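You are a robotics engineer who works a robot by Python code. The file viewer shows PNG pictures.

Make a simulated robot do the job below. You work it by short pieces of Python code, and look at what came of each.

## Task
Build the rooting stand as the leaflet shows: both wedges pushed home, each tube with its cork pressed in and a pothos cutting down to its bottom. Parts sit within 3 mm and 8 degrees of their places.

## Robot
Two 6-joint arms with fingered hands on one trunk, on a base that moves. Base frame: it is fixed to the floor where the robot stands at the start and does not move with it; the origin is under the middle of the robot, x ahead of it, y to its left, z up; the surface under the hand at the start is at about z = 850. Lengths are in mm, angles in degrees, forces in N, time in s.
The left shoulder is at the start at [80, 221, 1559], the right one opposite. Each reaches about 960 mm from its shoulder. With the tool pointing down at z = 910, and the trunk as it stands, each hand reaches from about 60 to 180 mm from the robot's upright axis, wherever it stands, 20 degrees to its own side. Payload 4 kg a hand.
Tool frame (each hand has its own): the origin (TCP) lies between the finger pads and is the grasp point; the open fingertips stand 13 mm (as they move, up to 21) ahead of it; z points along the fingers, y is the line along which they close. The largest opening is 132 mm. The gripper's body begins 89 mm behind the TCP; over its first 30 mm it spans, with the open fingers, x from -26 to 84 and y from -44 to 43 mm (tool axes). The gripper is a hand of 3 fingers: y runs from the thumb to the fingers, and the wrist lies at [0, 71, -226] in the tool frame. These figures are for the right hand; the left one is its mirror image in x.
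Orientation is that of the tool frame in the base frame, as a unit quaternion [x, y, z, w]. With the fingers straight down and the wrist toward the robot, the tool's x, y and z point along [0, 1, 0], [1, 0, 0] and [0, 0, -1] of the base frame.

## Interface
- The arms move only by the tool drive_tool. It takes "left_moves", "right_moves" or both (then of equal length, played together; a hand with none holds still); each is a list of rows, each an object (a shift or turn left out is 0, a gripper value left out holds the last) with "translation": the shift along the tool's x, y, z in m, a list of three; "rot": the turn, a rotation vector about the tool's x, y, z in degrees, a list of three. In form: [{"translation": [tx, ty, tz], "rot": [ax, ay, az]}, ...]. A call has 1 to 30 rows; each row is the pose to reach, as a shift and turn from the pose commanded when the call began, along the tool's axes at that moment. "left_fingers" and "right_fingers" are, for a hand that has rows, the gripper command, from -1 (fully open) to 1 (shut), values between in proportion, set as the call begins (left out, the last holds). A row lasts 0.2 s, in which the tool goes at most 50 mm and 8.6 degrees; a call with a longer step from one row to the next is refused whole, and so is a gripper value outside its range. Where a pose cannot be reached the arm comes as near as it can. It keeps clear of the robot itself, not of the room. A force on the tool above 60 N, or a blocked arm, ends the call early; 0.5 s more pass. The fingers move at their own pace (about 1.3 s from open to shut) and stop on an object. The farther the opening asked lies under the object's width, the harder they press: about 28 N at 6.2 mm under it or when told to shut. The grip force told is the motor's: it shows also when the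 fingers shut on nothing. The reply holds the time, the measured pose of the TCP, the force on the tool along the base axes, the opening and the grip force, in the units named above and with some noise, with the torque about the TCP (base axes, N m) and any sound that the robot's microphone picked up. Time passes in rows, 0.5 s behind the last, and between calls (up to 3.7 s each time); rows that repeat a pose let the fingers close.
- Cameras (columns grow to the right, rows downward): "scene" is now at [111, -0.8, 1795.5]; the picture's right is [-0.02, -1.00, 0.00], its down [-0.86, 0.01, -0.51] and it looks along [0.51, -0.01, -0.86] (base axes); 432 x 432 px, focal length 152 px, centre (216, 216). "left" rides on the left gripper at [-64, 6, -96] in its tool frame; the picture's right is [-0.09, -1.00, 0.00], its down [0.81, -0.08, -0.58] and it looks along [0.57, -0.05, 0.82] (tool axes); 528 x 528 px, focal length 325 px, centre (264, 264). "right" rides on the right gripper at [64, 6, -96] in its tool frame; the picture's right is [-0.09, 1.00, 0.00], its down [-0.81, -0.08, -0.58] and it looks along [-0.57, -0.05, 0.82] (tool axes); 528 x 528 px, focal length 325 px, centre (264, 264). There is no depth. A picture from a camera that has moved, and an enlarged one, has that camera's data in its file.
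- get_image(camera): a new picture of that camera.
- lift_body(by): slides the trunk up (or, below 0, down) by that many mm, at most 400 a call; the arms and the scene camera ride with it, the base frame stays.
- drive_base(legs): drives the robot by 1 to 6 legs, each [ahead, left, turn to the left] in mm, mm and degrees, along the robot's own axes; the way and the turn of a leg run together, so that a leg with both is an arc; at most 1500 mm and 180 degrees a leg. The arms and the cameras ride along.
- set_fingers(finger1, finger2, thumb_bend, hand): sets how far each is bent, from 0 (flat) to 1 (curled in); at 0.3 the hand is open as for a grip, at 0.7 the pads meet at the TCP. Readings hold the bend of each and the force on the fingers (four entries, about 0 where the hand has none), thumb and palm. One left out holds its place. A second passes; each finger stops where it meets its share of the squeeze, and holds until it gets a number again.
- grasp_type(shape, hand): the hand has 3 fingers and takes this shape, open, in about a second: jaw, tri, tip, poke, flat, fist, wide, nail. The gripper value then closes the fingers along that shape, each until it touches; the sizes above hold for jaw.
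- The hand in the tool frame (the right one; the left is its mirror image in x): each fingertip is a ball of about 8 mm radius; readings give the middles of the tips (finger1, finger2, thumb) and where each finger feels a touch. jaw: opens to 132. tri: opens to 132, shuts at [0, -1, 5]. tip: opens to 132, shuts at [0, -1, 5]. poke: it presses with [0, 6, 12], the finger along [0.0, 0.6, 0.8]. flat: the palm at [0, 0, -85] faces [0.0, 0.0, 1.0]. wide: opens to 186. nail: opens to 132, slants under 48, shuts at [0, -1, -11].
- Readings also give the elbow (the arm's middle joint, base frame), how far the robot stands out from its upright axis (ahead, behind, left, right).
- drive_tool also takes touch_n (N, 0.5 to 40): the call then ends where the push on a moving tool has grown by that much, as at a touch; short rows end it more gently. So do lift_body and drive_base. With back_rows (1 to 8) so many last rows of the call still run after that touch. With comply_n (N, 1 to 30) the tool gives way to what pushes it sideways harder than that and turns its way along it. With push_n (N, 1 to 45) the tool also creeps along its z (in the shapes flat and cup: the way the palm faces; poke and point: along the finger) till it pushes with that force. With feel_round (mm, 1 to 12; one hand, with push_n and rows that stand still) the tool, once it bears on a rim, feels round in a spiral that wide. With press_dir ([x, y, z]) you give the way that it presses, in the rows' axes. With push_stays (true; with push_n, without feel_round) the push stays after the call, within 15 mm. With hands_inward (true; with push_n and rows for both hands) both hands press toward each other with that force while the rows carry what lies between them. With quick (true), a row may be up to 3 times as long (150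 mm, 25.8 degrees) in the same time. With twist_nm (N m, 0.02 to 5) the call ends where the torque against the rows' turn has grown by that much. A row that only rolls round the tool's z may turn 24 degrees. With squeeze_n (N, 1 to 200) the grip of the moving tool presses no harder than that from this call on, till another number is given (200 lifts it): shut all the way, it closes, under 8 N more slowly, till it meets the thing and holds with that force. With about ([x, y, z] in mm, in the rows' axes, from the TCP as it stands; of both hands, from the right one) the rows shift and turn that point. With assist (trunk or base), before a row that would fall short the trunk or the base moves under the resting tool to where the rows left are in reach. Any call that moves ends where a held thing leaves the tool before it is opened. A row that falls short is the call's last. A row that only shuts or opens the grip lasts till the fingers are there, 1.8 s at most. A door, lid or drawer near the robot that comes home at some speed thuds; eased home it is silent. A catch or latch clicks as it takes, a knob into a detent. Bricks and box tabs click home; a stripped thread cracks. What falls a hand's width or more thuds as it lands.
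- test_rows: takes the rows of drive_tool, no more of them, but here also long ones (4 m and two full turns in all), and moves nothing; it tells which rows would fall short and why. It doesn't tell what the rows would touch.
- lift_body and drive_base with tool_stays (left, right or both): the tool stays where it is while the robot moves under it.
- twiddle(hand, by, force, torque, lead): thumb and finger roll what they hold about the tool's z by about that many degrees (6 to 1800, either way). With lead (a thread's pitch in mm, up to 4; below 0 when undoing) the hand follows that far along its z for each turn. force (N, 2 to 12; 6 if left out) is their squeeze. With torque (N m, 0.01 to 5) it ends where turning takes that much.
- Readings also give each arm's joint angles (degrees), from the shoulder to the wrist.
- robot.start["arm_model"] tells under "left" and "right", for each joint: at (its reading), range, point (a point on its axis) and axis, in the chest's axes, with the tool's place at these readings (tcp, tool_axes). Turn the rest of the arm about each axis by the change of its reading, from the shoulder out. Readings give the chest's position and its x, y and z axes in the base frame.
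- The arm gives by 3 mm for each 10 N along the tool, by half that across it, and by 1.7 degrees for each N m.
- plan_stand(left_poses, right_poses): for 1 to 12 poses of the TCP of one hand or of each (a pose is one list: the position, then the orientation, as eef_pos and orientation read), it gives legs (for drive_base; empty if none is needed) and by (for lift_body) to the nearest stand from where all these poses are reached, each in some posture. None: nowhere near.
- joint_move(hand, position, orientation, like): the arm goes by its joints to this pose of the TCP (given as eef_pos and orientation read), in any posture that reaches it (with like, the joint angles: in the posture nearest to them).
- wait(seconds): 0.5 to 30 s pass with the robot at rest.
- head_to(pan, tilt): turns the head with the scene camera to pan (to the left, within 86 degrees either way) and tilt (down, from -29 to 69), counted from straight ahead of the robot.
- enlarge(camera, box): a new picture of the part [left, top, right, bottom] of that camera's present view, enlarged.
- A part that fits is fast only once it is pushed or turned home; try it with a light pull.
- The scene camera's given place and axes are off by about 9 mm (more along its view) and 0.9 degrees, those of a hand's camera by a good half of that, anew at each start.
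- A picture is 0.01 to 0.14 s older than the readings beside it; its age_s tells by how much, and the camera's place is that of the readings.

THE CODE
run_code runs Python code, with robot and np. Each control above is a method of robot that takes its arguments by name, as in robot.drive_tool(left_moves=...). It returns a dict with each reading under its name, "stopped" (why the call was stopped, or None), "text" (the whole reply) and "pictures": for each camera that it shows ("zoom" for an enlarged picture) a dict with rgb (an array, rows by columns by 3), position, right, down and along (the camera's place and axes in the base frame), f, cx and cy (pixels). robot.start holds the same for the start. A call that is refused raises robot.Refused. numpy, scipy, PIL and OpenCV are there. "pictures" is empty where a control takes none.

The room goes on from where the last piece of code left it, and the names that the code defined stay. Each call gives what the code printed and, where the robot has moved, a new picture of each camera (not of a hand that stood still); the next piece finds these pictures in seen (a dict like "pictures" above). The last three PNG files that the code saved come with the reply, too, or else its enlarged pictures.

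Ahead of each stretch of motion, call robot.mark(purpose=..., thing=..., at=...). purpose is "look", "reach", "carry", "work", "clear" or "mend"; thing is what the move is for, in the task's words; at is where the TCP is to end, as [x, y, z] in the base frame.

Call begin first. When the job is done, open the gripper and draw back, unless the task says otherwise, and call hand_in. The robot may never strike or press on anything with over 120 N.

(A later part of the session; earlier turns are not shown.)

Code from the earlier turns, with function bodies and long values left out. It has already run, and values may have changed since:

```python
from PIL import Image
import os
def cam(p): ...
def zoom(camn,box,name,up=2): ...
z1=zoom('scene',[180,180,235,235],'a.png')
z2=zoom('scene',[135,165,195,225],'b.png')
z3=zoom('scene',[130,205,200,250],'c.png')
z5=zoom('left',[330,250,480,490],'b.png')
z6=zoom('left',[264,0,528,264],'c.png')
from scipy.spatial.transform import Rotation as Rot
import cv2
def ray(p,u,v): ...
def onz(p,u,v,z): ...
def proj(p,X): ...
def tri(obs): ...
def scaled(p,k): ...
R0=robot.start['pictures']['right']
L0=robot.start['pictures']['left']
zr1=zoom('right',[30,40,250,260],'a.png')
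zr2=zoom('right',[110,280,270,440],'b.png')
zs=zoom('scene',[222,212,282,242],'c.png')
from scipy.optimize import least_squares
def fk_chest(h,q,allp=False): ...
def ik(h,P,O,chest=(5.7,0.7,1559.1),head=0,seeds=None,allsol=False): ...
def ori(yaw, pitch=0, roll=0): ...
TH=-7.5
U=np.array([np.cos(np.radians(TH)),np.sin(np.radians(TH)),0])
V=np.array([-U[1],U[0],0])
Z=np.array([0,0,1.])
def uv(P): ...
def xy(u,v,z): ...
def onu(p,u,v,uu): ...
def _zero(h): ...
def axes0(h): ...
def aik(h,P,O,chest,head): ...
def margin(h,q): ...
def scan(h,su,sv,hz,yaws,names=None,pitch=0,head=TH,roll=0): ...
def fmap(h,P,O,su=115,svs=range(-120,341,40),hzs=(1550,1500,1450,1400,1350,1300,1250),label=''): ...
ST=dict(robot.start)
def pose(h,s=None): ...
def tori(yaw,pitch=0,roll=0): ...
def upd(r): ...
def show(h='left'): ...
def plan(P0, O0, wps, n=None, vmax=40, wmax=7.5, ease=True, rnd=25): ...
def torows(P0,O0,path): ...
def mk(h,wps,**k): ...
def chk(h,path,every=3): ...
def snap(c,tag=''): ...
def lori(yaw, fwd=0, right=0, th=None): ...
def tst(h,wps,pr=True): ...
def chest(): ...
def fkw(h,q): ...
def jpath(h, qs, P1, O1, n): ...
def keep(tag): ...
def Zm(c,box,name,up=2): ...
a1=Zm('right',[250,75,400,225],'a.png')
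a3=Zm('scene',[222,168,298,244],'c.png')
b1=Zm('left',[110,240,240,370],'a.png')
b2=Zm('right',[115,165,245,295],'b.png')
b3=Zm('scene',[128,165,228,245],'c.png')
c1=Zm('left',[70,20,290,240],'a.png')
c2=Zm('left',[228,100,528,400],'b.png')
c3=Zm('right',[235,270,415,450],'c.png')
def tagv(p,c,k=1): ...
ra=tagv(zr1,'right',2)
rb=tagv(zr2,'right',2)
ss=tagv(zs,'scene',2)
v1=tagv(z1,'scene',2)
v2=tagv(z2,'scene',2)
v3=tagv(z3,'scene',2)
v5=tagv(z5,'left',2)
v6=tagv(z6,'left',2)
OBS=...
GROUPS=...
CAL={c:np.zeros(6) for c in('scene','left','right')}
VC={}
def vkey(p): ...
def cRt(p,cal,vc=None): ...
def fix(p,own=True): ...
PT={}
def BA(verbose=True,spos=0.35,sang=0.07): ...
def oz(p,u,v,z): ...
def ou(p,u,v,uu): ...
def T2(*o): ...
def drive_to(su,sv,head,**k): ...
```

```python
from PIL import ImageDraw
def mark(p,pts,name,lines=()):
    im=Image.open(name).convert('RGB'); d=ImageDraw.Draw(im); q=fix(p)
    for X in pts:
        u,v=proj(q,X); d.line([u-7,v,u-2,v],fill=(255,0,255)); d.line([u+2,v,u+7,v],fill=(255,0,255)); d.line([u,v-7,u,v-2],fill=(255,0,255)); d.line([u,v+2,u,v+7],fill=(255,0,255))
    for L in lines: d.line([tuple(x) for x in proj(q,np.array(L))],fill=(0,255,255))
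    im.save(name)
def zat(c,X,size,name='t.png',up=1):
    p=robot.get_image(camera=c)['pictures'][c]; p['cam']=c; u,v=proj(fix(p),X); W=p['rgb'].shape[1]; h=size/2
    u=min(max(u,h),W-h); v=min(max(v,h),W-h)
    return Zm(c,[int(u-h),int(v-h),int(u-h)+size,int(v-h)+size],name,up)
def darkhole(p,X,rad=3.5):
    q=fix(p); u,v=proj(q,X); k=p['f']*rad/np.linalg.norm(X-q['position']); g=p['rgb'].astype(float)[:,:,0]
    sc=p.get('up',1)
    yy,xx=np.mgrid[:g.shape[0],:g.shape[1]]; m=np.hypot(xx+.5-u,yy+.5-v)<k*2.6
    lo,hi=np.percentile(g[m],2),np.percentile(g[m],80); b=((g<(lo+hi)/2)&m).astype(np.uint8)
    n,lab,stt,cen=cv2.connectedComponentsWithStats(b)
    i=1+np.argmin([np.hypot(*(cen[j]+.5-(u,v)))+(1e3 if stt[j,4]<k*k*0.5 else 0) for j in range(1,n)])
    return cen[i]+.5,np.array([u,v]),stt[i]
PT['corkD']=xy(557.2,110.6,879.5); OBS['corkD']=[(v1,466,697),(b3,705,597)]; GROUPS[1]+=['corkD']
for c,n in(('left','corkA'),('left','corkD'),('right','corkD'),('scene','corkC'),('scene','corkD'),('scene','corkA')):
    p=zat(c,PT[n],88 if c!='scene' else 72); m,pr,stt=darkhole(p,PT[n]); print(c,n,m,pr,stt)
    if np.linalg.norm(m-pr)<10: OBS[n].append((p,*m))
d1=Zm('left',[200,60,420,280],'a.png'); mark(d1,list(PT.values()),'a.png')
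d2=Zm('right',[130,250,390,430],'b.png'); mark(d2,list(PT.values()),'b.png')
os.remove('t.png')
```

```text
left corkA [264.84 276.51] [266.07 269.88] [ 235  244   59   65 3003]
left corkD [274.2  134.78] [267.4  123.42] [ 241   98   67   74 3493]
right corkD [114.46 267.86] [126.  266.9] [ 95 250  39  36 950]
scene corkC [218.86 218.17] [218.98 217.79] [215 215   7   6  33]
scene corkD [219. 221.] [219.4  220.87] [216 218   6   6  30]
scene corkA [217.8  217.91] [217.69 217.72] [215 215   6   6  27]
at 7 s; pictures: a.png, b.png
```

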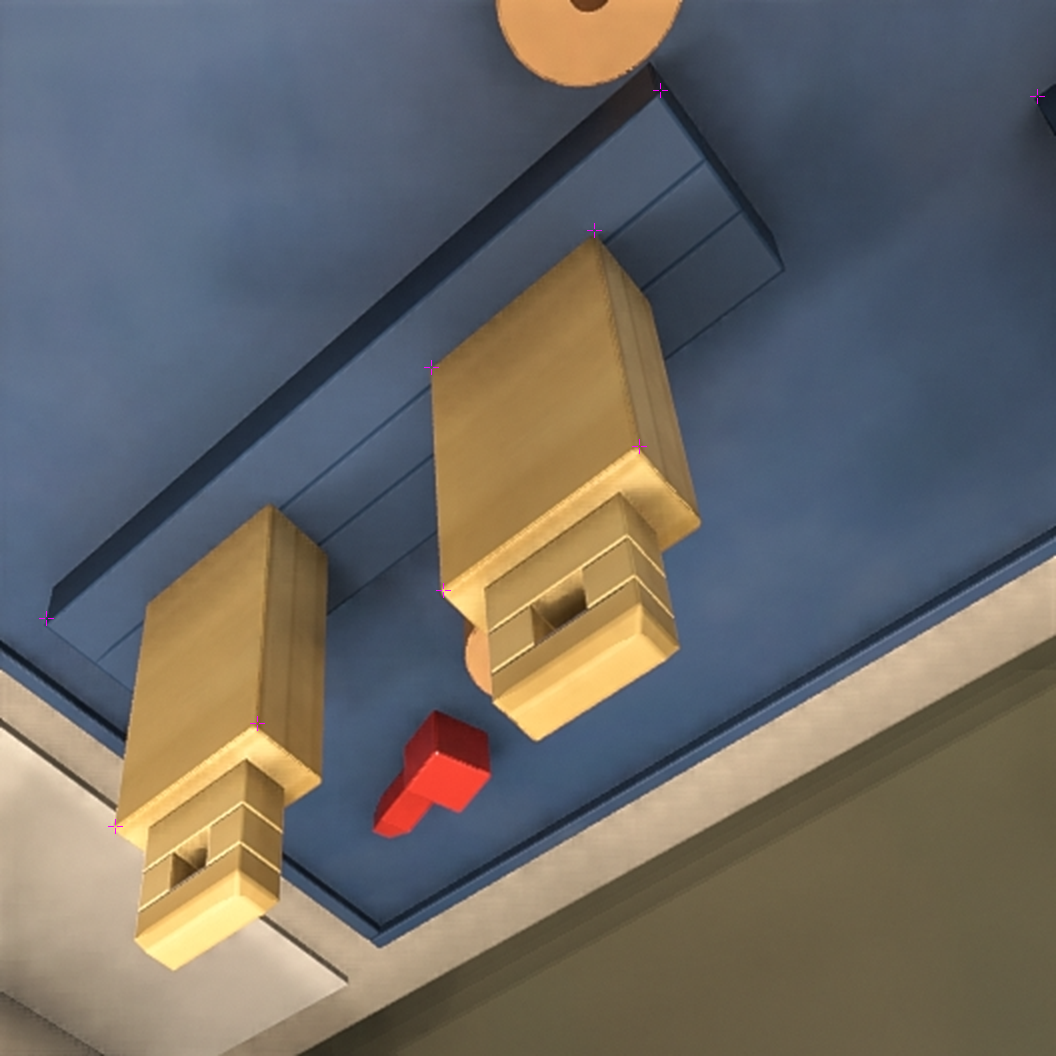

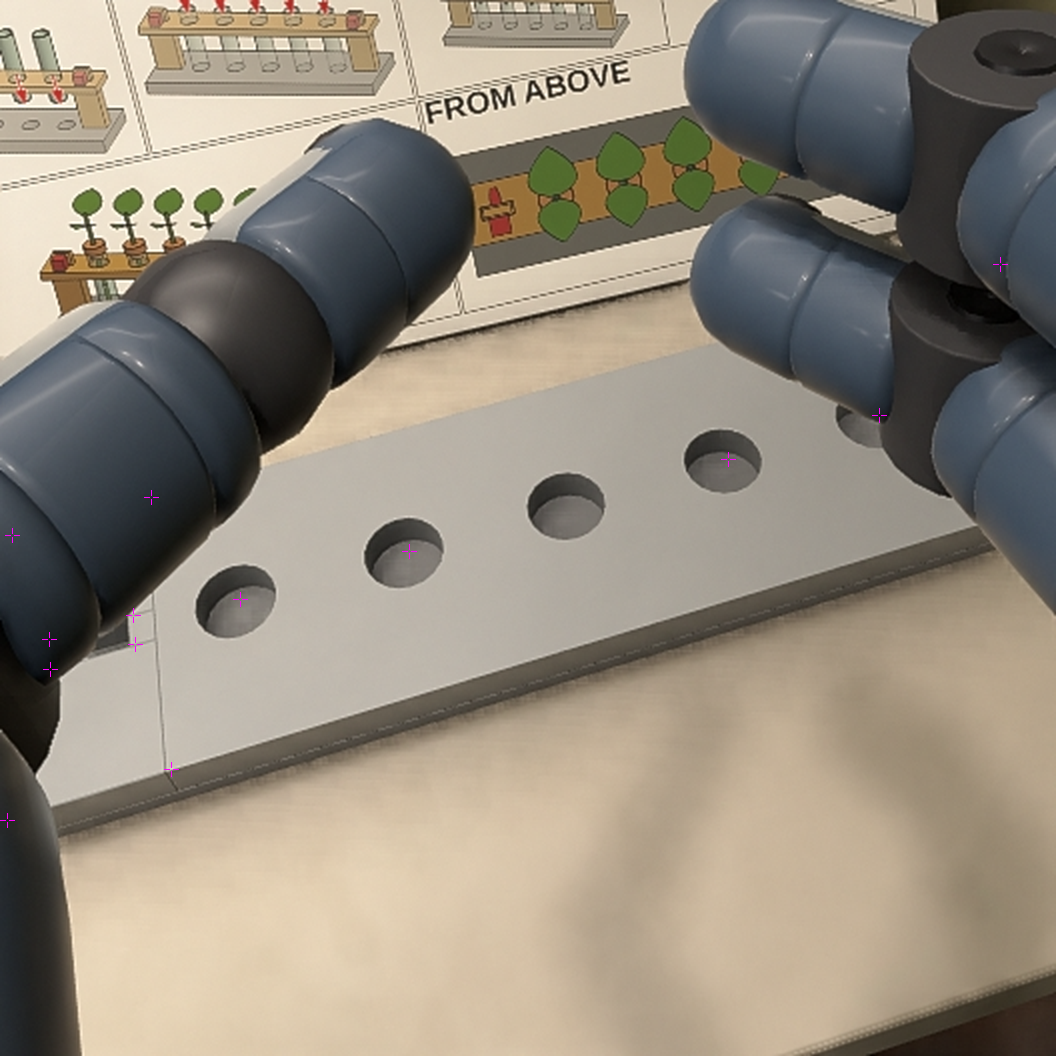

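```python
def add(n,p,u,v): OBS.setdefault(n,[]).append((p,u,v))
for c,n in(('left','corkD'),('right','corkD')):
    p=zat(c,PT[n],88); m,pr,stt=darkhole(p,PT[n]); add(n,p,*m)
for n,u,v in[('p1fNL',595,236),('p1fNR',431,369),('p1sNL',638,449),('p1sNR',443,592),('p2sNL',253,727),('p2sNR',115,826),('phNL',660,94),('phNR',46,621),('crNRb',1036,100)]: add(n,d1,u,v)
add('p1sFL',d1,702,521);add('p1sFL',b1,762,712);add('p2sFL',d1,323,779);add('p2sFL',b1,329,766);GROUPS[3]+=['p1sFL','p2sFL']
for n,u,v in[('h1',236,601),('h2',404,553),('h4',723,461),('seamN',166,770)]: add(n,d2,u,v)
BA(['h1','h2','h4','h5','s1NL','s1FR','p1fNL','p1fNR','p1sNL','p1sNR','p1sFL','p2sNL','p2sNR','p2sFL','corkA','corkD','trNRb','bNL','bNR'])
os.remove('t.png')
print(oz(d1,420,768,874.3),oz(d1,491,773,874.3),oz(d1,462,813,874.3),oz(d1,443,747,874.3))
```

```text
scene [  2.41   5.37 -15.48  -0.7   -0.22   0.28] +- [2.85 3.16 1.27 0.18 0.16 0.09]
left [-3.26  2.37  3.76 -0.1   0.28 -0.52] +- [0.55 0.93 1.05 0.08 0.1  0.08]
right [-3.99 -1.94 -4.51  0.78  0.27 -0.48] +- [1.07 0.73 0.96 0.1  0.11 0.1 ]
rms 0.781215553387523 bad [] view max [0.19 0.12 0.3  0.03 0.08 0.04]
bNL [520.2 -17.4 872.3]; bNR [ 522.3 -389.5  872.4]; h1 [570.6 -90.9 872.3]; h2 [ 570.8 -147.   872.3]; h4 [ 571.5 -259.   872.3]; h5 [ 571.8 -315.   872.3]; s1NL [564.9 -29.7 872.3]; s1FR [576.  -56.4 872.4]; corkA [698.8 227.6 880.4]; p1fNL [733.1 204.  873.9]; p1fNR [732.6 166.6 873.9]; p1sNL [733.2 204.2 942.7]; p1sNR [733.  166.5 942.7]; p2sNL [732.  124.  942.7]; p2sNR [731.7  86.5 942.7]; trNRb [667.6 271.4 859.8]; corkD [557.3 110.3 880.4]; p1sFL [750.1 204.1 942.8]; p2sFL [749.4 123.7 942.8]
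[807.8   98.54 874.3 ] [820.57 109.97 874.3 ] [826.11  96.35 874.3 ] [806.44 106.9  874.3 ]
at 7 s; pictures: 066_zoom.png, 068_zoom.png
```

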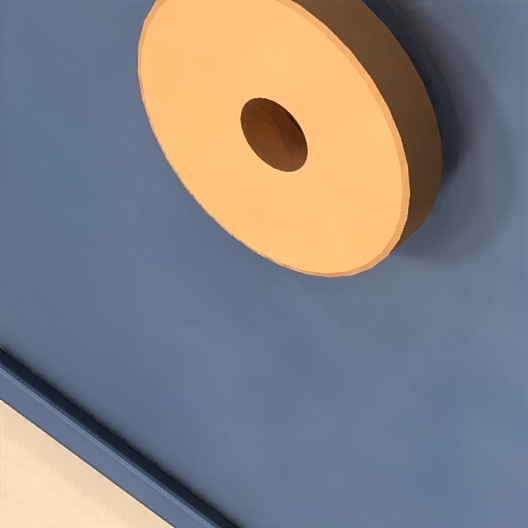

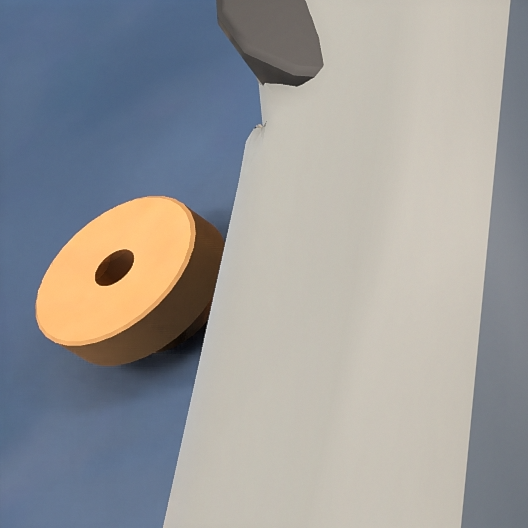

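```python
def nopic(): Image.new('RGB',(8,8)).save('n.png')
def go(h,wps,g=None,test=True,hold=0,kw={},**k):
    rows,path=mk(h,wps,**k); rows=rows+[rows[-1]]*hold
    if test:
        t=robot.test_rows(**{h+'_moves':rows})['text']
        if not t.startswith('every'): print(t[:500]); chk(h,path); raise RuntimeError('not in reach')
    a={h+'_moves':rows}; a.update(kw)
    if g is not None: a[h+'_fingers']=g
    r=upd(robot.drive_tool(**a)); show(h)
    for l in r['text'].split('\n'):
        if not any(l.startswith(s) for s in('time','left_','right_','left j','right j','trunk','robot x','stands','chest','head')): print('  >',l)
    return r
def gv(w): return float(np.clip(1-2*w/132,-1,1))
Op1=tori(180-0.6,0,15)
r=go('left',[(xy(741.6,186.5,1085),Op1)],g=gv(52))
print(ST['chest position'])
```

```text
t=9.0 stop=None left uvz=[ 743.62  186.46 1083.8 ] F=[-0.03  0.2   0.4 ] M=[0.01 0.   0.  ] gap=50.6 grip=0.1 q=[15.9, 13.7, 0.0, 99.3, 9.6, -71.8, -170.8] z=[-0.   -0.26 -0.97] y=[-1.    0.01  0.  ]
[81.4, 88.3, 1558.4]
at 9 s; pictures: scene, left
```

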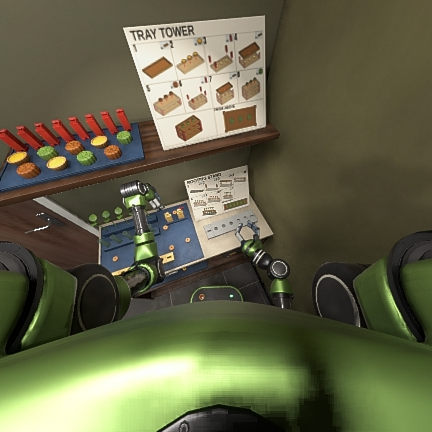

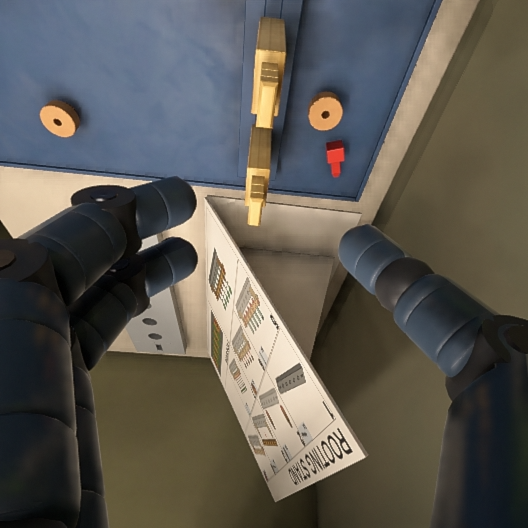

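```python
PT['corkB']=xy(794,142,880.4); OBS['corkB']=[(v1,466,257),(b3,706,356)]; GROUPS[1]+=['corkB']
for c,n in(('left','corkD'),('left','corkB')):
    p=zat(c,PT[n],88); m,pr,stt=darkhole(p,PT[n]); print(m,pr); add(n,p,*m)
os.remove('t.png')
e1=Zm('left',[200,10,376,186],'a.png'); mark(e1,list(PT.values()),'a.png')
e2=Zm('left',[105,280,195,370],'b.png',1); mark(e2,list(PT.values()),'b.png')
```

```text
[267.26 266.07] [265.95 269.96]
[273.25 268.56] [265.16 270.02]
at 9 s; pictures: a.png, b.png
```

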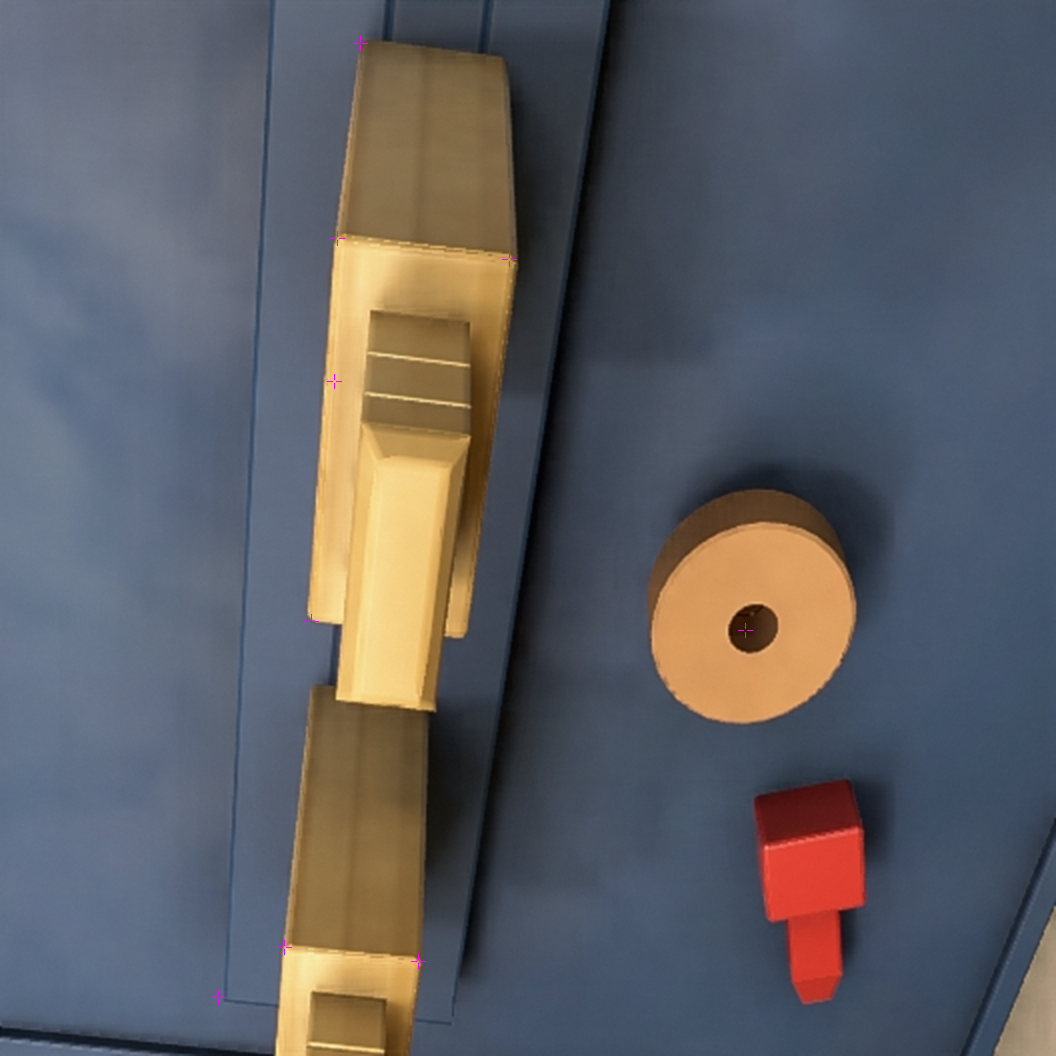

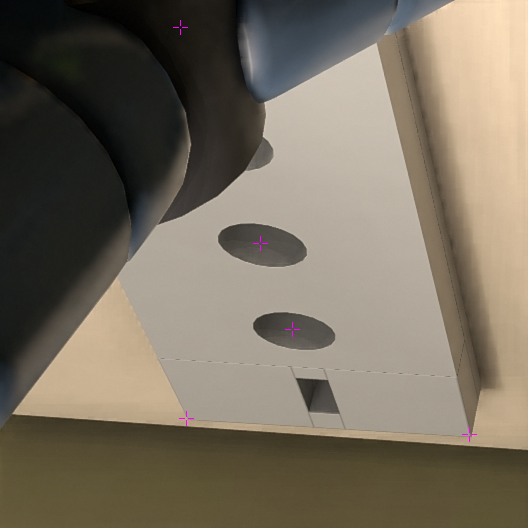

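```python
for n,u,v in[('p1fNL',362,41),('p1sNL',338,236),('p1sFL',516,257),('p1sNR',308,619),('p2sNL',286,947),('p2sFL',421,958),('phNR',225,1001)]: add(n,e1,u,v)
for n,u,v in[('h4',262.5,245),('h5',294,331),('bNR',187,420),('bFR',471,436)]: add(n,e2,u,v)
for n,o in {'w1NL':[(e1,764,846),(b2,857,496)],'w1FL':[(e1,863,826),(b2,853,458),(d1,491,773)],'w1FR':[(e1,863,904),(b2,914,452),(d1,462,813)],'w1NR':[(e1,769,921),(b2,918,488)]}.items(): OBS[n]=o
GROUPS.append(['w1NL','w1FL','w1FR','w1NR'])
BA(['h1','h2','h4','h5','s1NL','s1FR','p1fNL','p1fNR','p1sNL','p1sNR','p1sFL','p2sNL','p2sNR','p2sFL','corkA','corkB','corkD','trNRb','bNL','bNR','w1NL','w1FL','w1FR','w1NR'])
r=upd(robot.lift_body(by=-158)); show('left'); show('right')
```

```text
scene [  1.29   5.72 -15.6   -0.68  -0.15   0.25] +- [2.66 2.88 1.25 0.16 0.15 0.08]
left [-2.94  1.94  4.41 -0.1   0.25 -0.54] +- [0.46 0.73 0.7  0.07 0.08 0.07]
right [-3.7  -2.16 -4.07  0.74  0.27 -0.52] +- [0.88 0.64 0.78 0.09 0.1  0.09]
rms 0.8617990671213038 bad [] view max [0.18 0.16 0.25 0.04 0.08 0.05]
bNL [520.4 -17.7 871.9]; bNR [ 522.6 -390.2  872. ]; h1 [570.8 -91.1 871.8]; h2 [ 571.1 -147.3  871.9]; h4 [ 571.9 -259.4  871.9]; h5 [ 572.2 -315.6  871.9]; s1NL [565.1 -29.9 871.9]; s1FR [576.2 -56.6 871.9]; corkA [699.2 227.6 879.5]; p1fNL [733.4 204.  873. ]; p1fNR [733.  166.5 873. ]; p1sNL [733.4 204.2 941.9]; p1sNR [732.9 166.5 942. ]; p2sNL [732.4 123.9 942. ]; p2sNR [732.   86.4 942. ]; trNRb [667.8 271.4 859. ]; corkD [557.6 110.4 879.5]; p1sFL [750.8 204.  942. ]; p2sFL [749.8 123.9 942. ]; corkB [795.2 142.  879.5]; w1NL [806.2 105.3 874.3]; w1FL [820.7 110.5 874.3]; w1FR [825.   96.8 874.3]; w1NR [810.4  91.8 874.3]
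t=11.7 stop=None left uvz=[744.93 187.24 926.3 ] F=[-0.47  1.25 -0.3 ] M=[-0.03  0.02 -0.01] gap=52.3 grip=0.2 q=[15.9, 13.7, 0.0, 99.1, 9.6, -71.5, -170.7] z=[-0.   -0.26 -0.97] y=[-1.    0.01  0.  ]
t=11.7 stop=None right uvz=[ 406.71 -176.42 1008.3 ] F=[-0.85  0.29 -0.2 ] M=[-0.02 -0.    0.01] gap=20.3 grip=0.0 q=[5.8, -42.4, 0.0, 130.1, 81.9, -51.4, 9.6] z=[ 0.95 -0.25 -0.18] y=[-0.25 -0.97  0.  ]
at 12 s; pictures: scene, right, left
```

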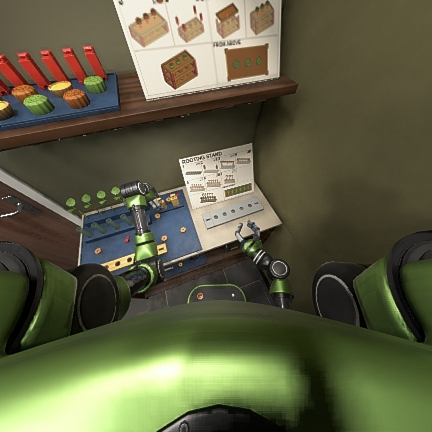

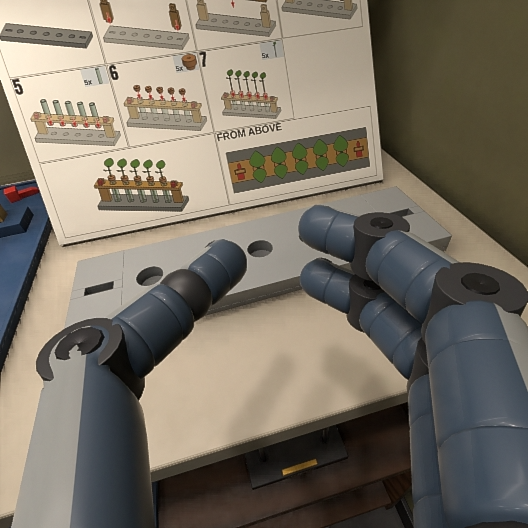

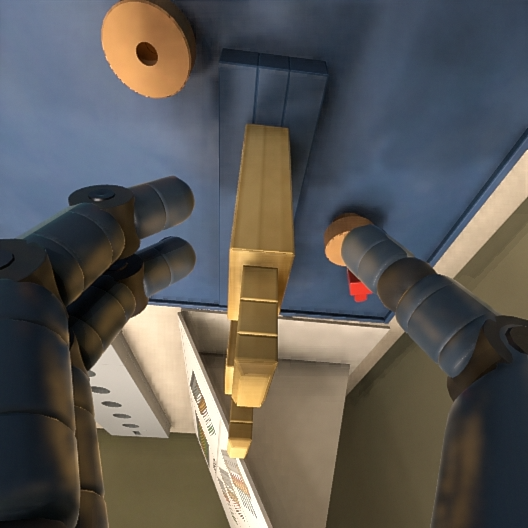

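```python
p=zat('left',PT['corkA'],110); m,pr,stt=darkhole(p,PT['corkA']); print(m,pr); add('corkA',p,*m); os.remove('t.png')
f1=Zm('left',[140,40,404,304],'a.png'); mark(f1,list(PT.values()),'a.png')
f2=Zm('right',[55,230,185,360],'b.png',1); mark(f2,list(PT.values()),'b.png')
f3=Zm('right',[350,170,460,280],'c.png',1); mark(f3,list(PT.values()),'c.png')
```

```text
[244.37 244.71] [267.2  264.23]
at 12 s; pictures: a.png, b.png, c.png
```

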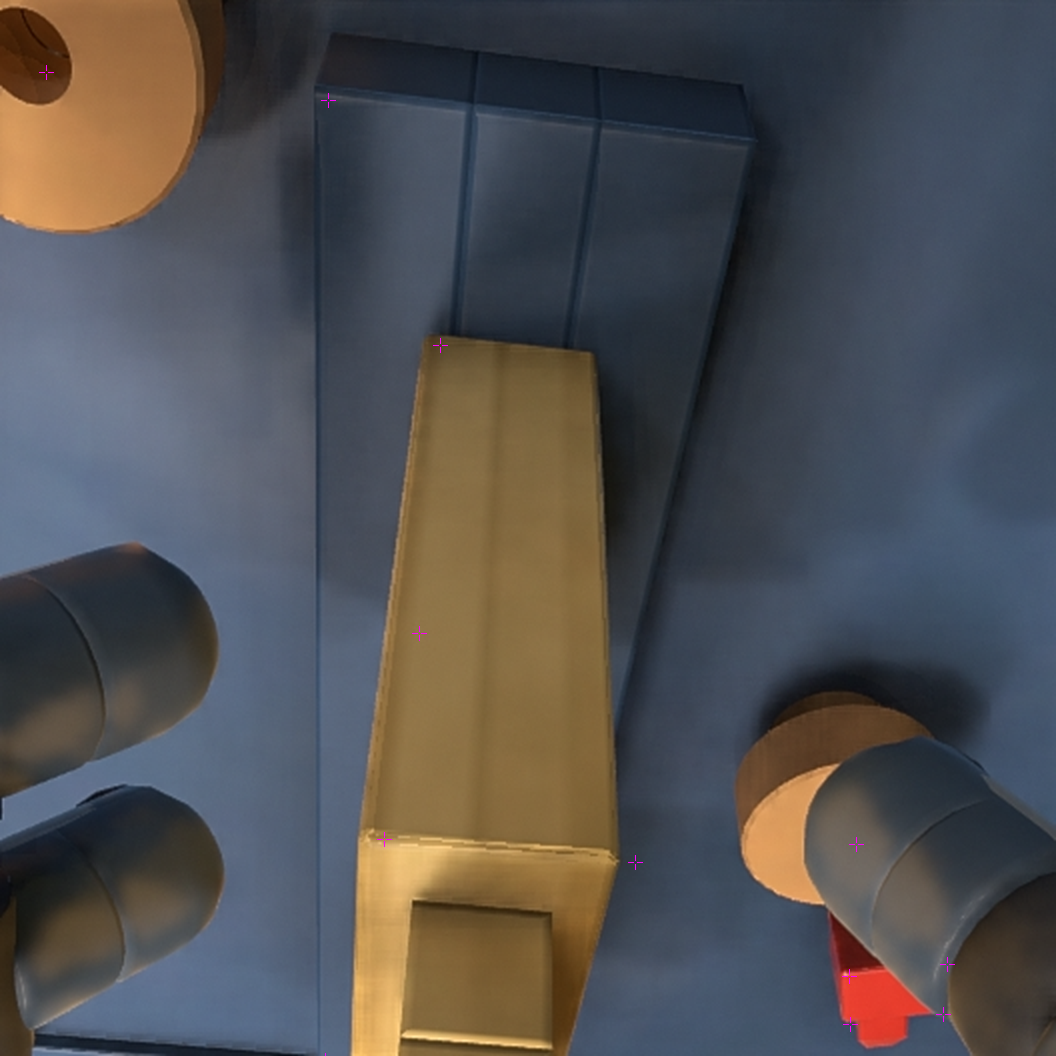

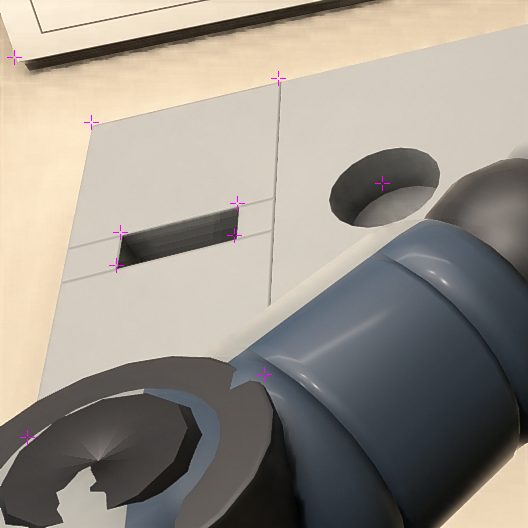

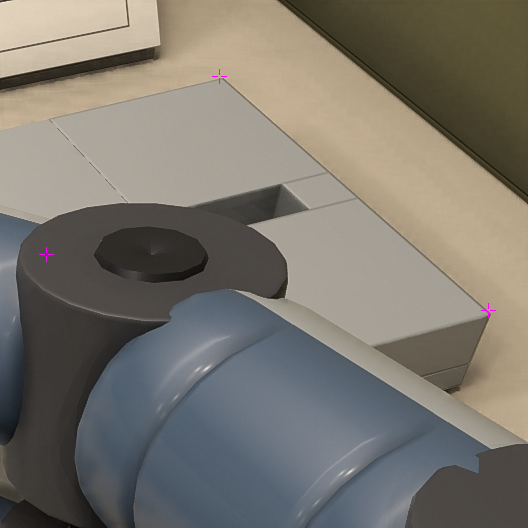

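```python
for i in range(3):
    r=robot.get_image(camera='left'); p=r['pictures']['left']; print(p['position'],np.round(p['along'],4),p['age_s'],r.get('left_eef_pos'),list(r.keys())[:6])
print(f1['position'],ST['left_eef_pos'],seen['left']['position'])
for n,u,v in[('p1fNL',424,335),('p1sNL',359,832),('p1sFL',620,855),('phNL',315,87)]: add(n,f1,u,v)
for n,u,v in[('bFL',92,126),('seamF',281,82),('s1FL',121,237),('s1NL',118,268),('s1FR',239,207),('s1NR',236,240),('h1',385,188)]: add(n,f2,u,v)
for n,u,v in[('bFR',221,78),('bNR',490,315)]: add(n,f3,u,v)
OBS['s2FR']=[(f3,282,184),(rb,551,935)];OBS['s2NR']=[(f3,310,209),(rb,490,934)];GROUPS[0]+=['s2FR','s2NR']
BA(['h1','h2','h4','h5','s1NL','s1FR','s2FR','s2NR','p1fNL','p1fNR','p1sNL','p1sNR','p1sFL','p2sNL','p2sNR','p2sFL','corkA','corkB','corkD','trNRb','bNL','bNR'])
print(VC[vkey(f1)]); nopic()
```

```text
[ 768.9  176.6 1003.1] [-0.05 -0.76 -0.64] 0.028 None ['stopped', 'text', 'taken', 'pictures']
[ 768.9  176.6 1003.1] [-0.05 -0.76 -0.64] 0.028 None ['stopped', 'text', 'taken', 'pictures']
[ 768.9  176.6 1003.1] [-0.05 -0.76 -0.64] 0.028 None ['stopped', 'text', 'taken', 'pictures']
[ 768.9  176.6 1003.1] [763.0, 88.4, 926.3] [ 768.9  176.6 1003.1]
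scene [  0.62   6.05 -15.21  -0.68  -0.13   0.29] +- [2.44 2.84 1.16 0.16 0.14 0.08]
left [-2.51  2.16  4.52 -0.07  0.2  -0.55] +- [0.44 0.69 0.68 0.06 0.07 0.07]
right [-4.38 -2.5  -4.37  0.7   0.29 -0.47] +- [0.79 0.53 0.74 0.08 0.09 0.07]
rms 0.8679662390439051 bad [] view max [0.69 0.26 0.64 0.06 0.08 0.04]
bNL [520.1 -17.2 871.9]; bNR [ 522.  -389.6  872. ]; h1 [570.4 -90.7 871.9]; h2 [ 570.6 -146.8  872. ]; h4 [ 571.4 -258.9  871.9]; h5 [ 571.7 -315.   872. ]; s1NL [564.8 -29.5 872. ]; s1FR [575.8 -56.2 872. ]; corkA [699.  227.9 879.7]; p1fNL [733.  204.2 873.3]; p1fNR [732.7 166.8 873.2]; p1sNL [733.  204.4 942.2]; p1sNR [732.7 166.8 942.2]; p2sNL [732.1 124.2 942.2]; p2sNR [731.7  86.8 942.2]; trNRb [667.6 271.7 859.2]; corkD [557.3 110.8 879.7]; p1sFL [750.7 204.2 942.2]; p2sFL [749.5 124.2 942.2]; corkB [794.8 142.3 879.7]; s2FR [ 577.5 -377.2  872. ]; s2NR [ 566.7 -377.3  872. ]
[ 0.69  0.26  0.64 -0.04  0.05 -0.02]
at 12 s; pictures: n.png
```

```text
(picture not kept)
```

```python
def extra(r):
    for l in r['text'].split('\n'):
        if not any(l.startswith(s) for s in('time','left_','right_','left j','right j','trunk','robot x','stands','chest','head')): print('  >',l)
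def rel(h,ds,g=None,rots=None,**kw):
    P0,O0=pose(h); rows=[]
    for i,d in enumerate(ds):
        row={'translation':(O0.T@xy(*d)/1000).tolist(),'rot':[0,0,0] if rots is None else (O0.T@xy(*rots[i])).tolist()}; rows.append(row)
    a={h+'_moves':rows}; a.update(kw)
    if g is not None: a[h+'_fingers']=g
    r=upd(robot.drive_tool(**a)); show(h); extra(r); return r
def fing(h='left'): print(ST[h+'_fingertips'],ST[h+'_finger forces'],{k:v for k,v in ST.items() if 'touch' in k and k.startswith(h)})
r=rel('left',[(-4.2,-0.4,-3)]*5,g=1.0); fing()
```

```text
t=13.3 stop=None left uvz=[739.86 187.47 922.5 ] F=[-1.04  0.27  0.8 ] M=[-0.03 -0.   -0.01] gap=11.7 grip=18.8 q=[15.9, 13.0, 0.0, 99.5, 9.6, -71.1, -170.8] z=[-0.   -0.26 -0.97] y=[-1.    0.01  0.  ]
[[-11.5, 14.1, 6.1], [12.7, 16.0, 6.7], [-0.1, -16.8, 4.6]] [1.5, 0.7, 0.0, 0.0, 2.0, 0.0] {'left_touch': [[-11.5, 8.2, 6.2], [13.0, 9.3, 5.9], [0.2, -9.9, 5.3]]}
at 13 s; pictures: scene, left
```

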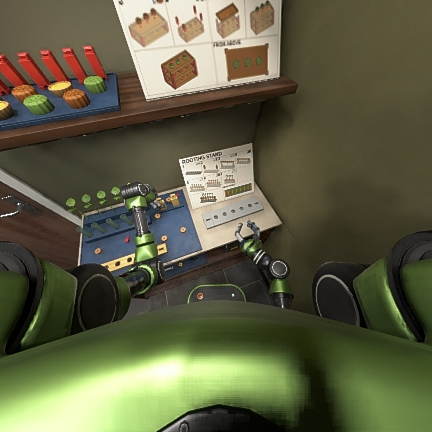

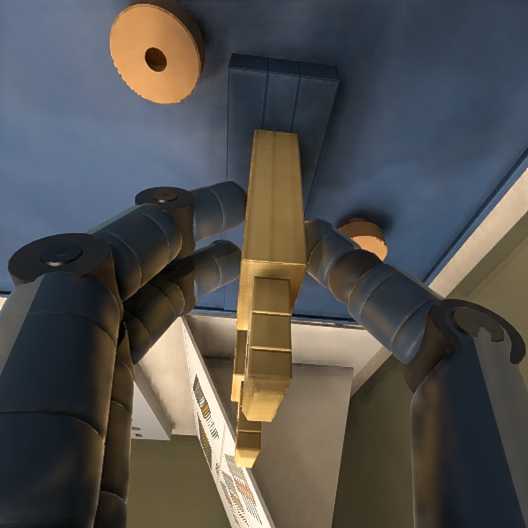

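```python
g1=Zm('left',[140,110,404,374],'t.png'); os.remove('t.png')
P0,O0=pose('left'); p0=uv(P0)
Os=tori(180+0.3,0,15)
robot.mark(purpose='carry',thing='post',at=xy(568.5,-41,921).tolist())
def gop(h,path,g=None,test=True,**kw):
    P0,O0=pose(h); rows=torows(P0,O0,path)
    if test:
        t=robot.test_rows(**{h+'_moves':rows})['text']
        if not t.startswith('every'): print(t[:500]); chk(h,path); raise RuntimeError('not in reach')
    a={h+'_moves':rows}; a.update(kw)
    if g is not None: a[h+'_fingers']=g
    r=upd(robot.drive_tool(**a)); show(h); extra(r); return r
up=[(P0+Z*d,O0) for d in(2,8,17,30)]
path=up+plan(up[-1][0],O0,[(xy(690,172,975),O0),(xy(590,-15,972),Os),(xy(568.5,-41,948),Os)],vmax=35)
r=gop('left',path); fing()
```

```text
t=17.0 stop=None left uvz=[568.48 -40.75 948.7 ] F=[ 0.2   0.03 -0.4 ] M=[-0.02  0.03  0.  ] gap=14.4 grip=28.0 q=[-23.3, 4.0, 0.0, 115.4, -17.5, -80.4, -134.5] z=[ 0.   -0.26 -0.97] y=[-1. -0. -0.]
[[-11.9, 13.1, 5.0], [12.3, 15.7, 5.2], [-0.3, -14.3, 2.7]] [13.7, 12.9, 0.1, 0.1, 26.7, 0.0] {'left_touch': [[-10.9, 9.2, 4.8], [11.7, 9.4, 4.5], [0.6, -8.8, 3.2]]}
at 17 s; pictures: scene, left, 090_zoom.png
```

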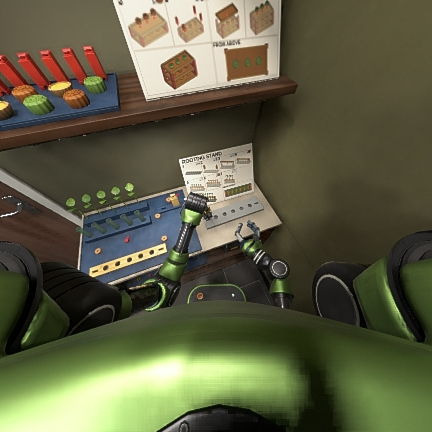

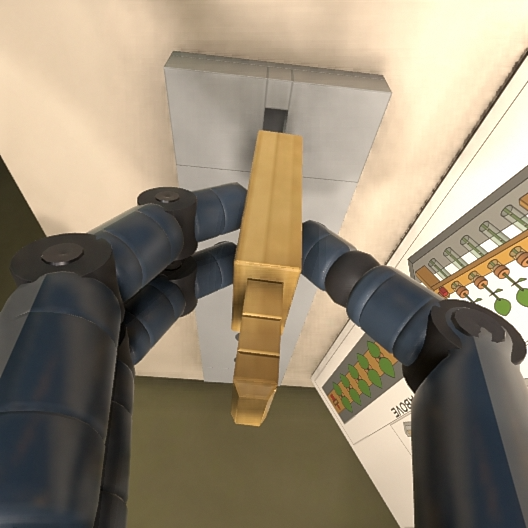

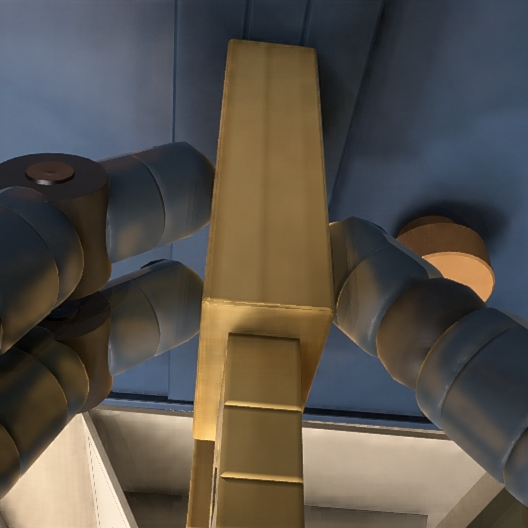

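```python
h1=Zm('left',[150,40,400,290],'a.png'); mark(h1,list(PT.values()),'a.png')
h2=Zm('left',[180,250,360,430],'b.png',1)
h3=Zm('right',[0,110,200,310],'c.png'); mark(h3,list(PT.values()),'c.png')
```

```text
at 17 s; pictures: a.png, b.png, c.png
```

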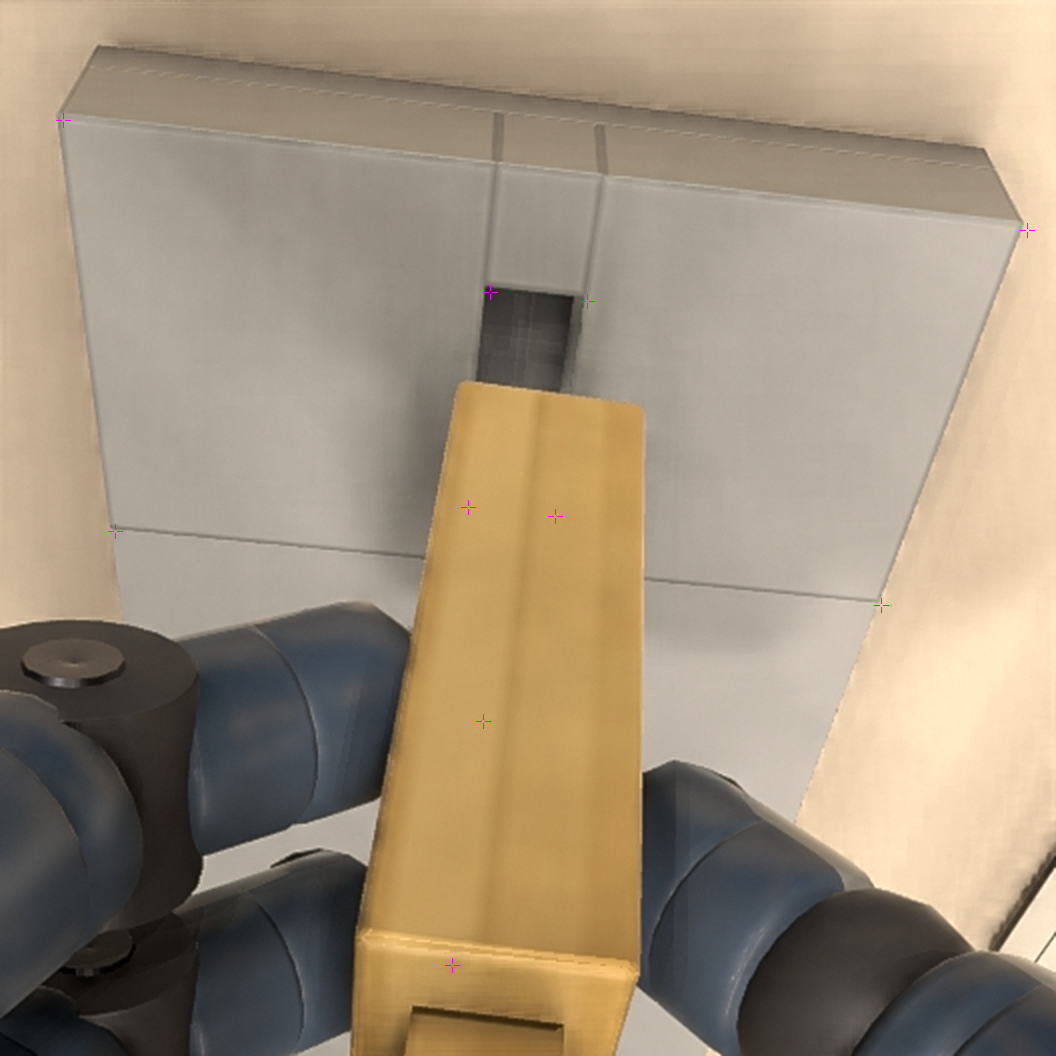

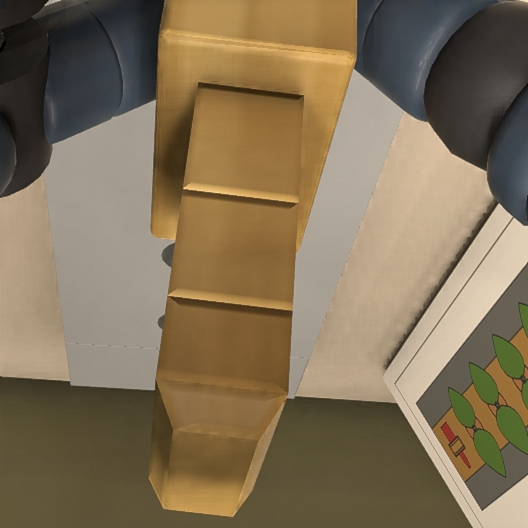

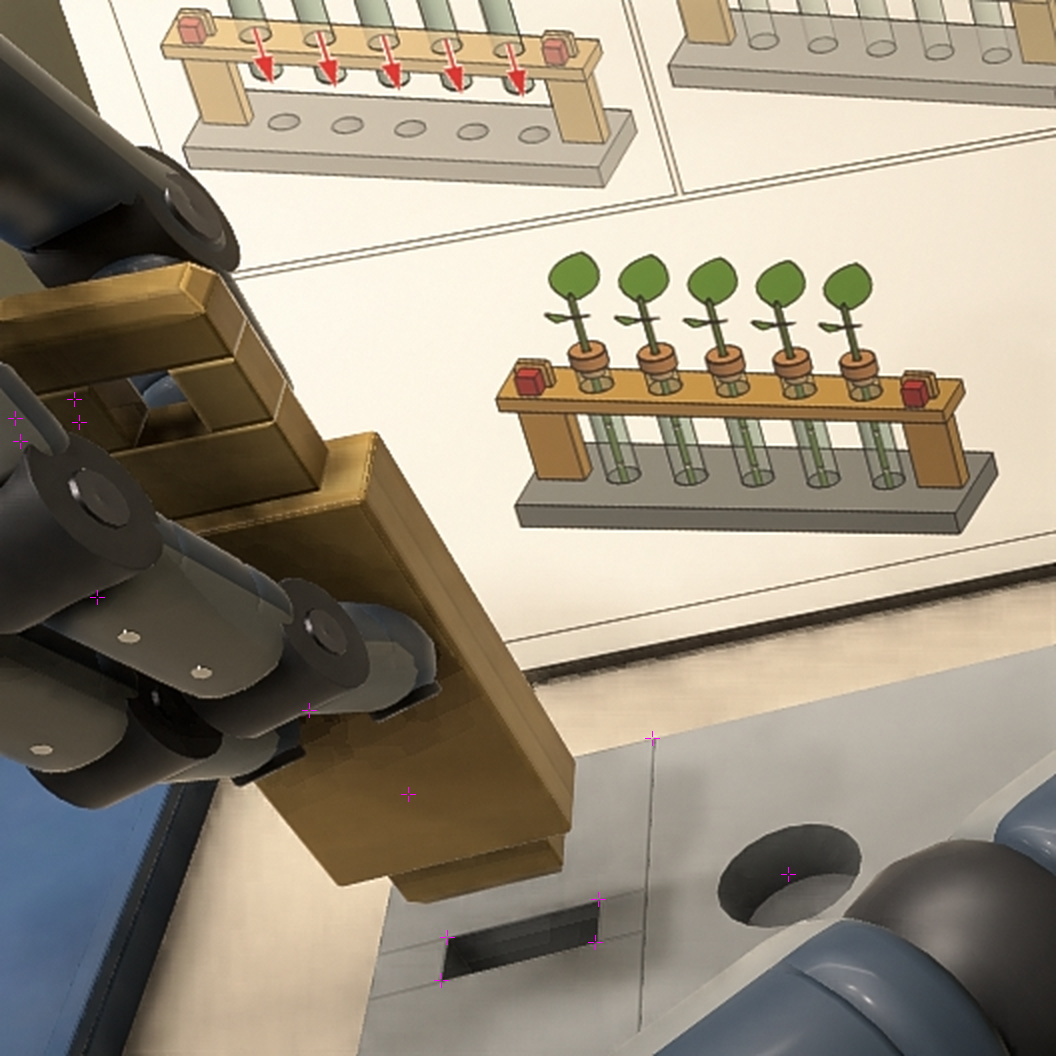

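```python
for n,u,v in[('bNL',59,114),('bFL',1023,223),('s1NL',485,286),('s1FL',584,297),('seamN',111,527),('seamF',881,601)]: add(n,h1,u,v)
for n,u,v in[('bNR',71,386),('bFR',295,398)]: add(n,h2,u,v)
for n,u,v in[('seamF',655,742),('s1FR',600,902),('s1NR',597,942),('s1FL',448,937),('s1NL',444,980),('h1',790,875)]: add(n,h3,u,v)
BA(['h1','h5','s1NL','s1FL','s1FR','s1NR','s2FR','s2NR','bNL','bFL','bNR','bFR'])
RT=np.array([U,V,Z]).T
def fitpose(obs,x0,prior=None):
    # x = u,v,z, rotvec about u,v,z (deg)
    def f(x):
        R=RT@Rot.from_rotvec(np.radians(x[3:])).as_matrix(); t=RT@x[:3]
        r=np.concatenate([(proj(fix(p),t+R@np.array(m,float))-(u,v)) for m,p,u,v in obs])
        if prior is not None: r=np.r_[r,2*(x-x0)/np.array(prior)]
        return r
    r=least_squares(f,np.array(x0,float),loss='soft_l1',f_scale=4); print('fit',r.x,'res',r.fun[:2*len(obs)].round(0)); return r.x
def objpt(x,m): return x[:3]+Rot.from_rotvec(np.radians(x[3:])).apply(np.array(m,float))
A_,B_,H_=8.8,18.8,69
xp=fitpose([((-A_,B_,0),h1,459,380),((A_,B_,0),h1,646,406),((-A_,B_,H_),h1,357,930),((A_,B_,H_),h1,640,964),((-A_,-B_,H_),h2,151,236),
 ((-A_,B_,0),h3,338,886),((-A_,-B_,0),h3,571,830),((A_,-B_,0),h3,575,760),((-A_,-B_,H_),h3,364,499),((A_,-B_,H_),h3,375,433)],[570,-43,899,0,0,0])
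print(objpt(xp,(0,0,-12)),VC[vkey(h1)],VC[vkey(h3)])
print(ou(h3,408,901,objpt(xp,(-5,13,-10))[0]),ou(h3,561,870,objpt(xp,(-5,-13,-10))[0]),ou(h3,387,877,objpt(xp,(-5,13,-3))[0]))
nopic()
```

```text
scene [  0.6    6.39 -15.12  -0.66  -0.14   0.32] +- [2.4  2.81 1.14 0.16 0.13 0.07]
left [-2.42  2.55  4.32 -0.06  0.15 -0.52] +- [0.4  0.55 0.61 0.05 0.07 0.06]
right [-4.88 -2.45 -4.78  0.71  0.31 -0.45] +- [0.66 0.49 0.67 0.07 0.08 0.06]
rms 0.8813244250402575 bad [] view max [0.53 0.26 0.58 0.07 0.1  0.04]
bNL [519.9 -16.9 872.4]; bFL [619.6 -16.4 872.4]; bNR [ 521.6 -389.   872.5]; bFR [ 621.7 -388.3  872.4]; h1 [570.  -90.4 872.4]; h5 [ 571.2 -314.5  872.4]; s1NL [564.4 -29.2 872.4]; s1FL [575.2 -29.  872.5]; s1FR [575.4 -55.9 872.5]; s1NR [564.5 -56.  872.5]; s2FR [ 577.1 -376.6  872.4]; s2NR [ 566.3 -376.7  872.5]
fit [571.11 -44.12 901.03  -0.37  -3.29   0.36] res [ 1.  0. -1. -1. -0. -0. -0.  1.  1. -0.  1.  2.  1.  1.  1. -0. -3.  1.  1. -3.]
[571.79 -44.2  889.05] [ 0.12  0.2   0.15 -0.02 -0.02  0.04] [-0.04  0.01 -0.11  0.02 -0.02 -0.01]
[566.61 -31.23 890.5 ] [566.77 -56.22 889.15] [566.21 -30.89 897.04]
at 17 s; pictures: n.png
```

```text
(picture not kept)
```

```python
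def retarget(h,x,xd):
    P,O=pose(h); Rx=RT@Rot.from_rotvec(np.radians(x[3:])).as_matrix(); Rd=RT@Rot.from_rotvec(np.radians(xd[3:])).as_matrix()
    D=Rd@Rx.T; return RT@np.array(xd[:3],float)+D@(P-RT@x[:3]),D@O
SLOT1=np.array([569.9,-42.55,872.45]);SYAW=0.33
tg=lambda dz:retarget('left',xp,np.r_[SLOT1+[0,0,dz],0,0,SYAW])
print(uv(tg(0)[0]))
robot.mark(purpose='carry',thing='post',at=tg(0)[0].tolist())
path=[tg(d) for d in(22,17,15,14,12,10,8,6,4,2,0,-1.5,-3)]
path[0]=plan(*pose('left'),[path[0]],n=2,ease=False)[0]
Pend=tg(0)
r=gop('left',path,touch_n=7); print('left to go',pose('left')[0][2]-Pend[0][2]); fing()
```

```text
[570.01 -39.48 920.22]
t=19.9 stop=None left uvz=[569.24 -40.34 920.8 ] F=[0.31 0.75 3.4 ] M=[0.03 0.   0.01] gap=14.5 grip=27.6 q=[-21.9, 3.9, 0.0, 111.1, -15.1, -78.4, -134.3] z=[-0.05 -0.26 -0.97] y=[-1.   -0.    0.05]
left to go 0.584432005875783
[[-11.9, 13.1, 5.0], [11.5, 13.6, 4.8], [-0.3, -14.3, 2.7]] [14.1, 13.1, 0.0, 0.1, 27.3, 0.0] {'left_touch': [[-10.8, 8.8, 4.4], [11.5, 8.9, 5.7], [-0.2, -9.1, 2.6]]}
at 20 s; pictures: scene, left
```

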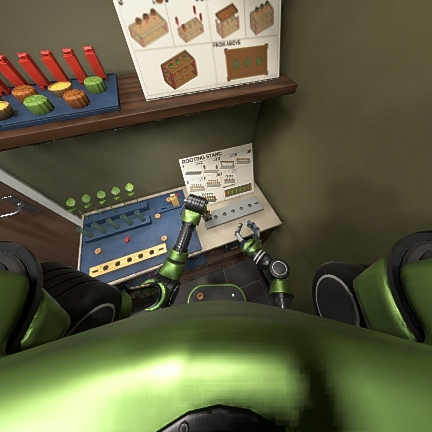

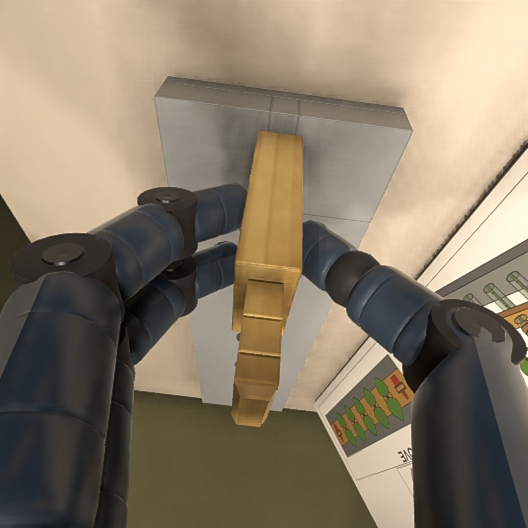

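```python
def press(h,n,d=(0,0,-1),rows=5,**kw):
    P0,O0=pose(h)
    r=upd(robot.drive_tool(**{h+'_moves':[{'translation':[0,0,0],'rot':[0,0,0]}]*rows},push_n=n,press_dir=(O0.T@xy(*d)).tolist(),**kw)); show(h); extra(r); return r
robot.mark(purpose='work',thing='post',at=Pend[0].tolist())
r=press('left',18); fing()
i1=Zm('right',[30,200,170,340],'a.png',1); mark(i1,list(PT.values()),'a.png')
```

```text
t=21.1 stop=None left uvz=[568.49 -40.04 920.2 ] F=[-0.87  0.49 17.5 ] M=[-0.01  0.04  0.01] gap=14.8 grip=28.3 q=[-21.8, 3.8, 0.0, 110.9, -15.1, -77.7, -134.1] z=[-0.04 -0.26 -0.96] y=[-1.   -0.    0.05]
[[-11.9, 13.1, 5.0], [11.5, 13.6, 4.8], [-0.3, -14.3, 2.7]] [16.3, 14.9, 0.0, 0.0, 30.4, 0.0] {'left_touch': [[-11.0, 9.0, 4.9], [12.6, 8.9, 3.9], [-0.3, -8.2, 2.8]]}
at 21 s; pictures: scene, a.png
```

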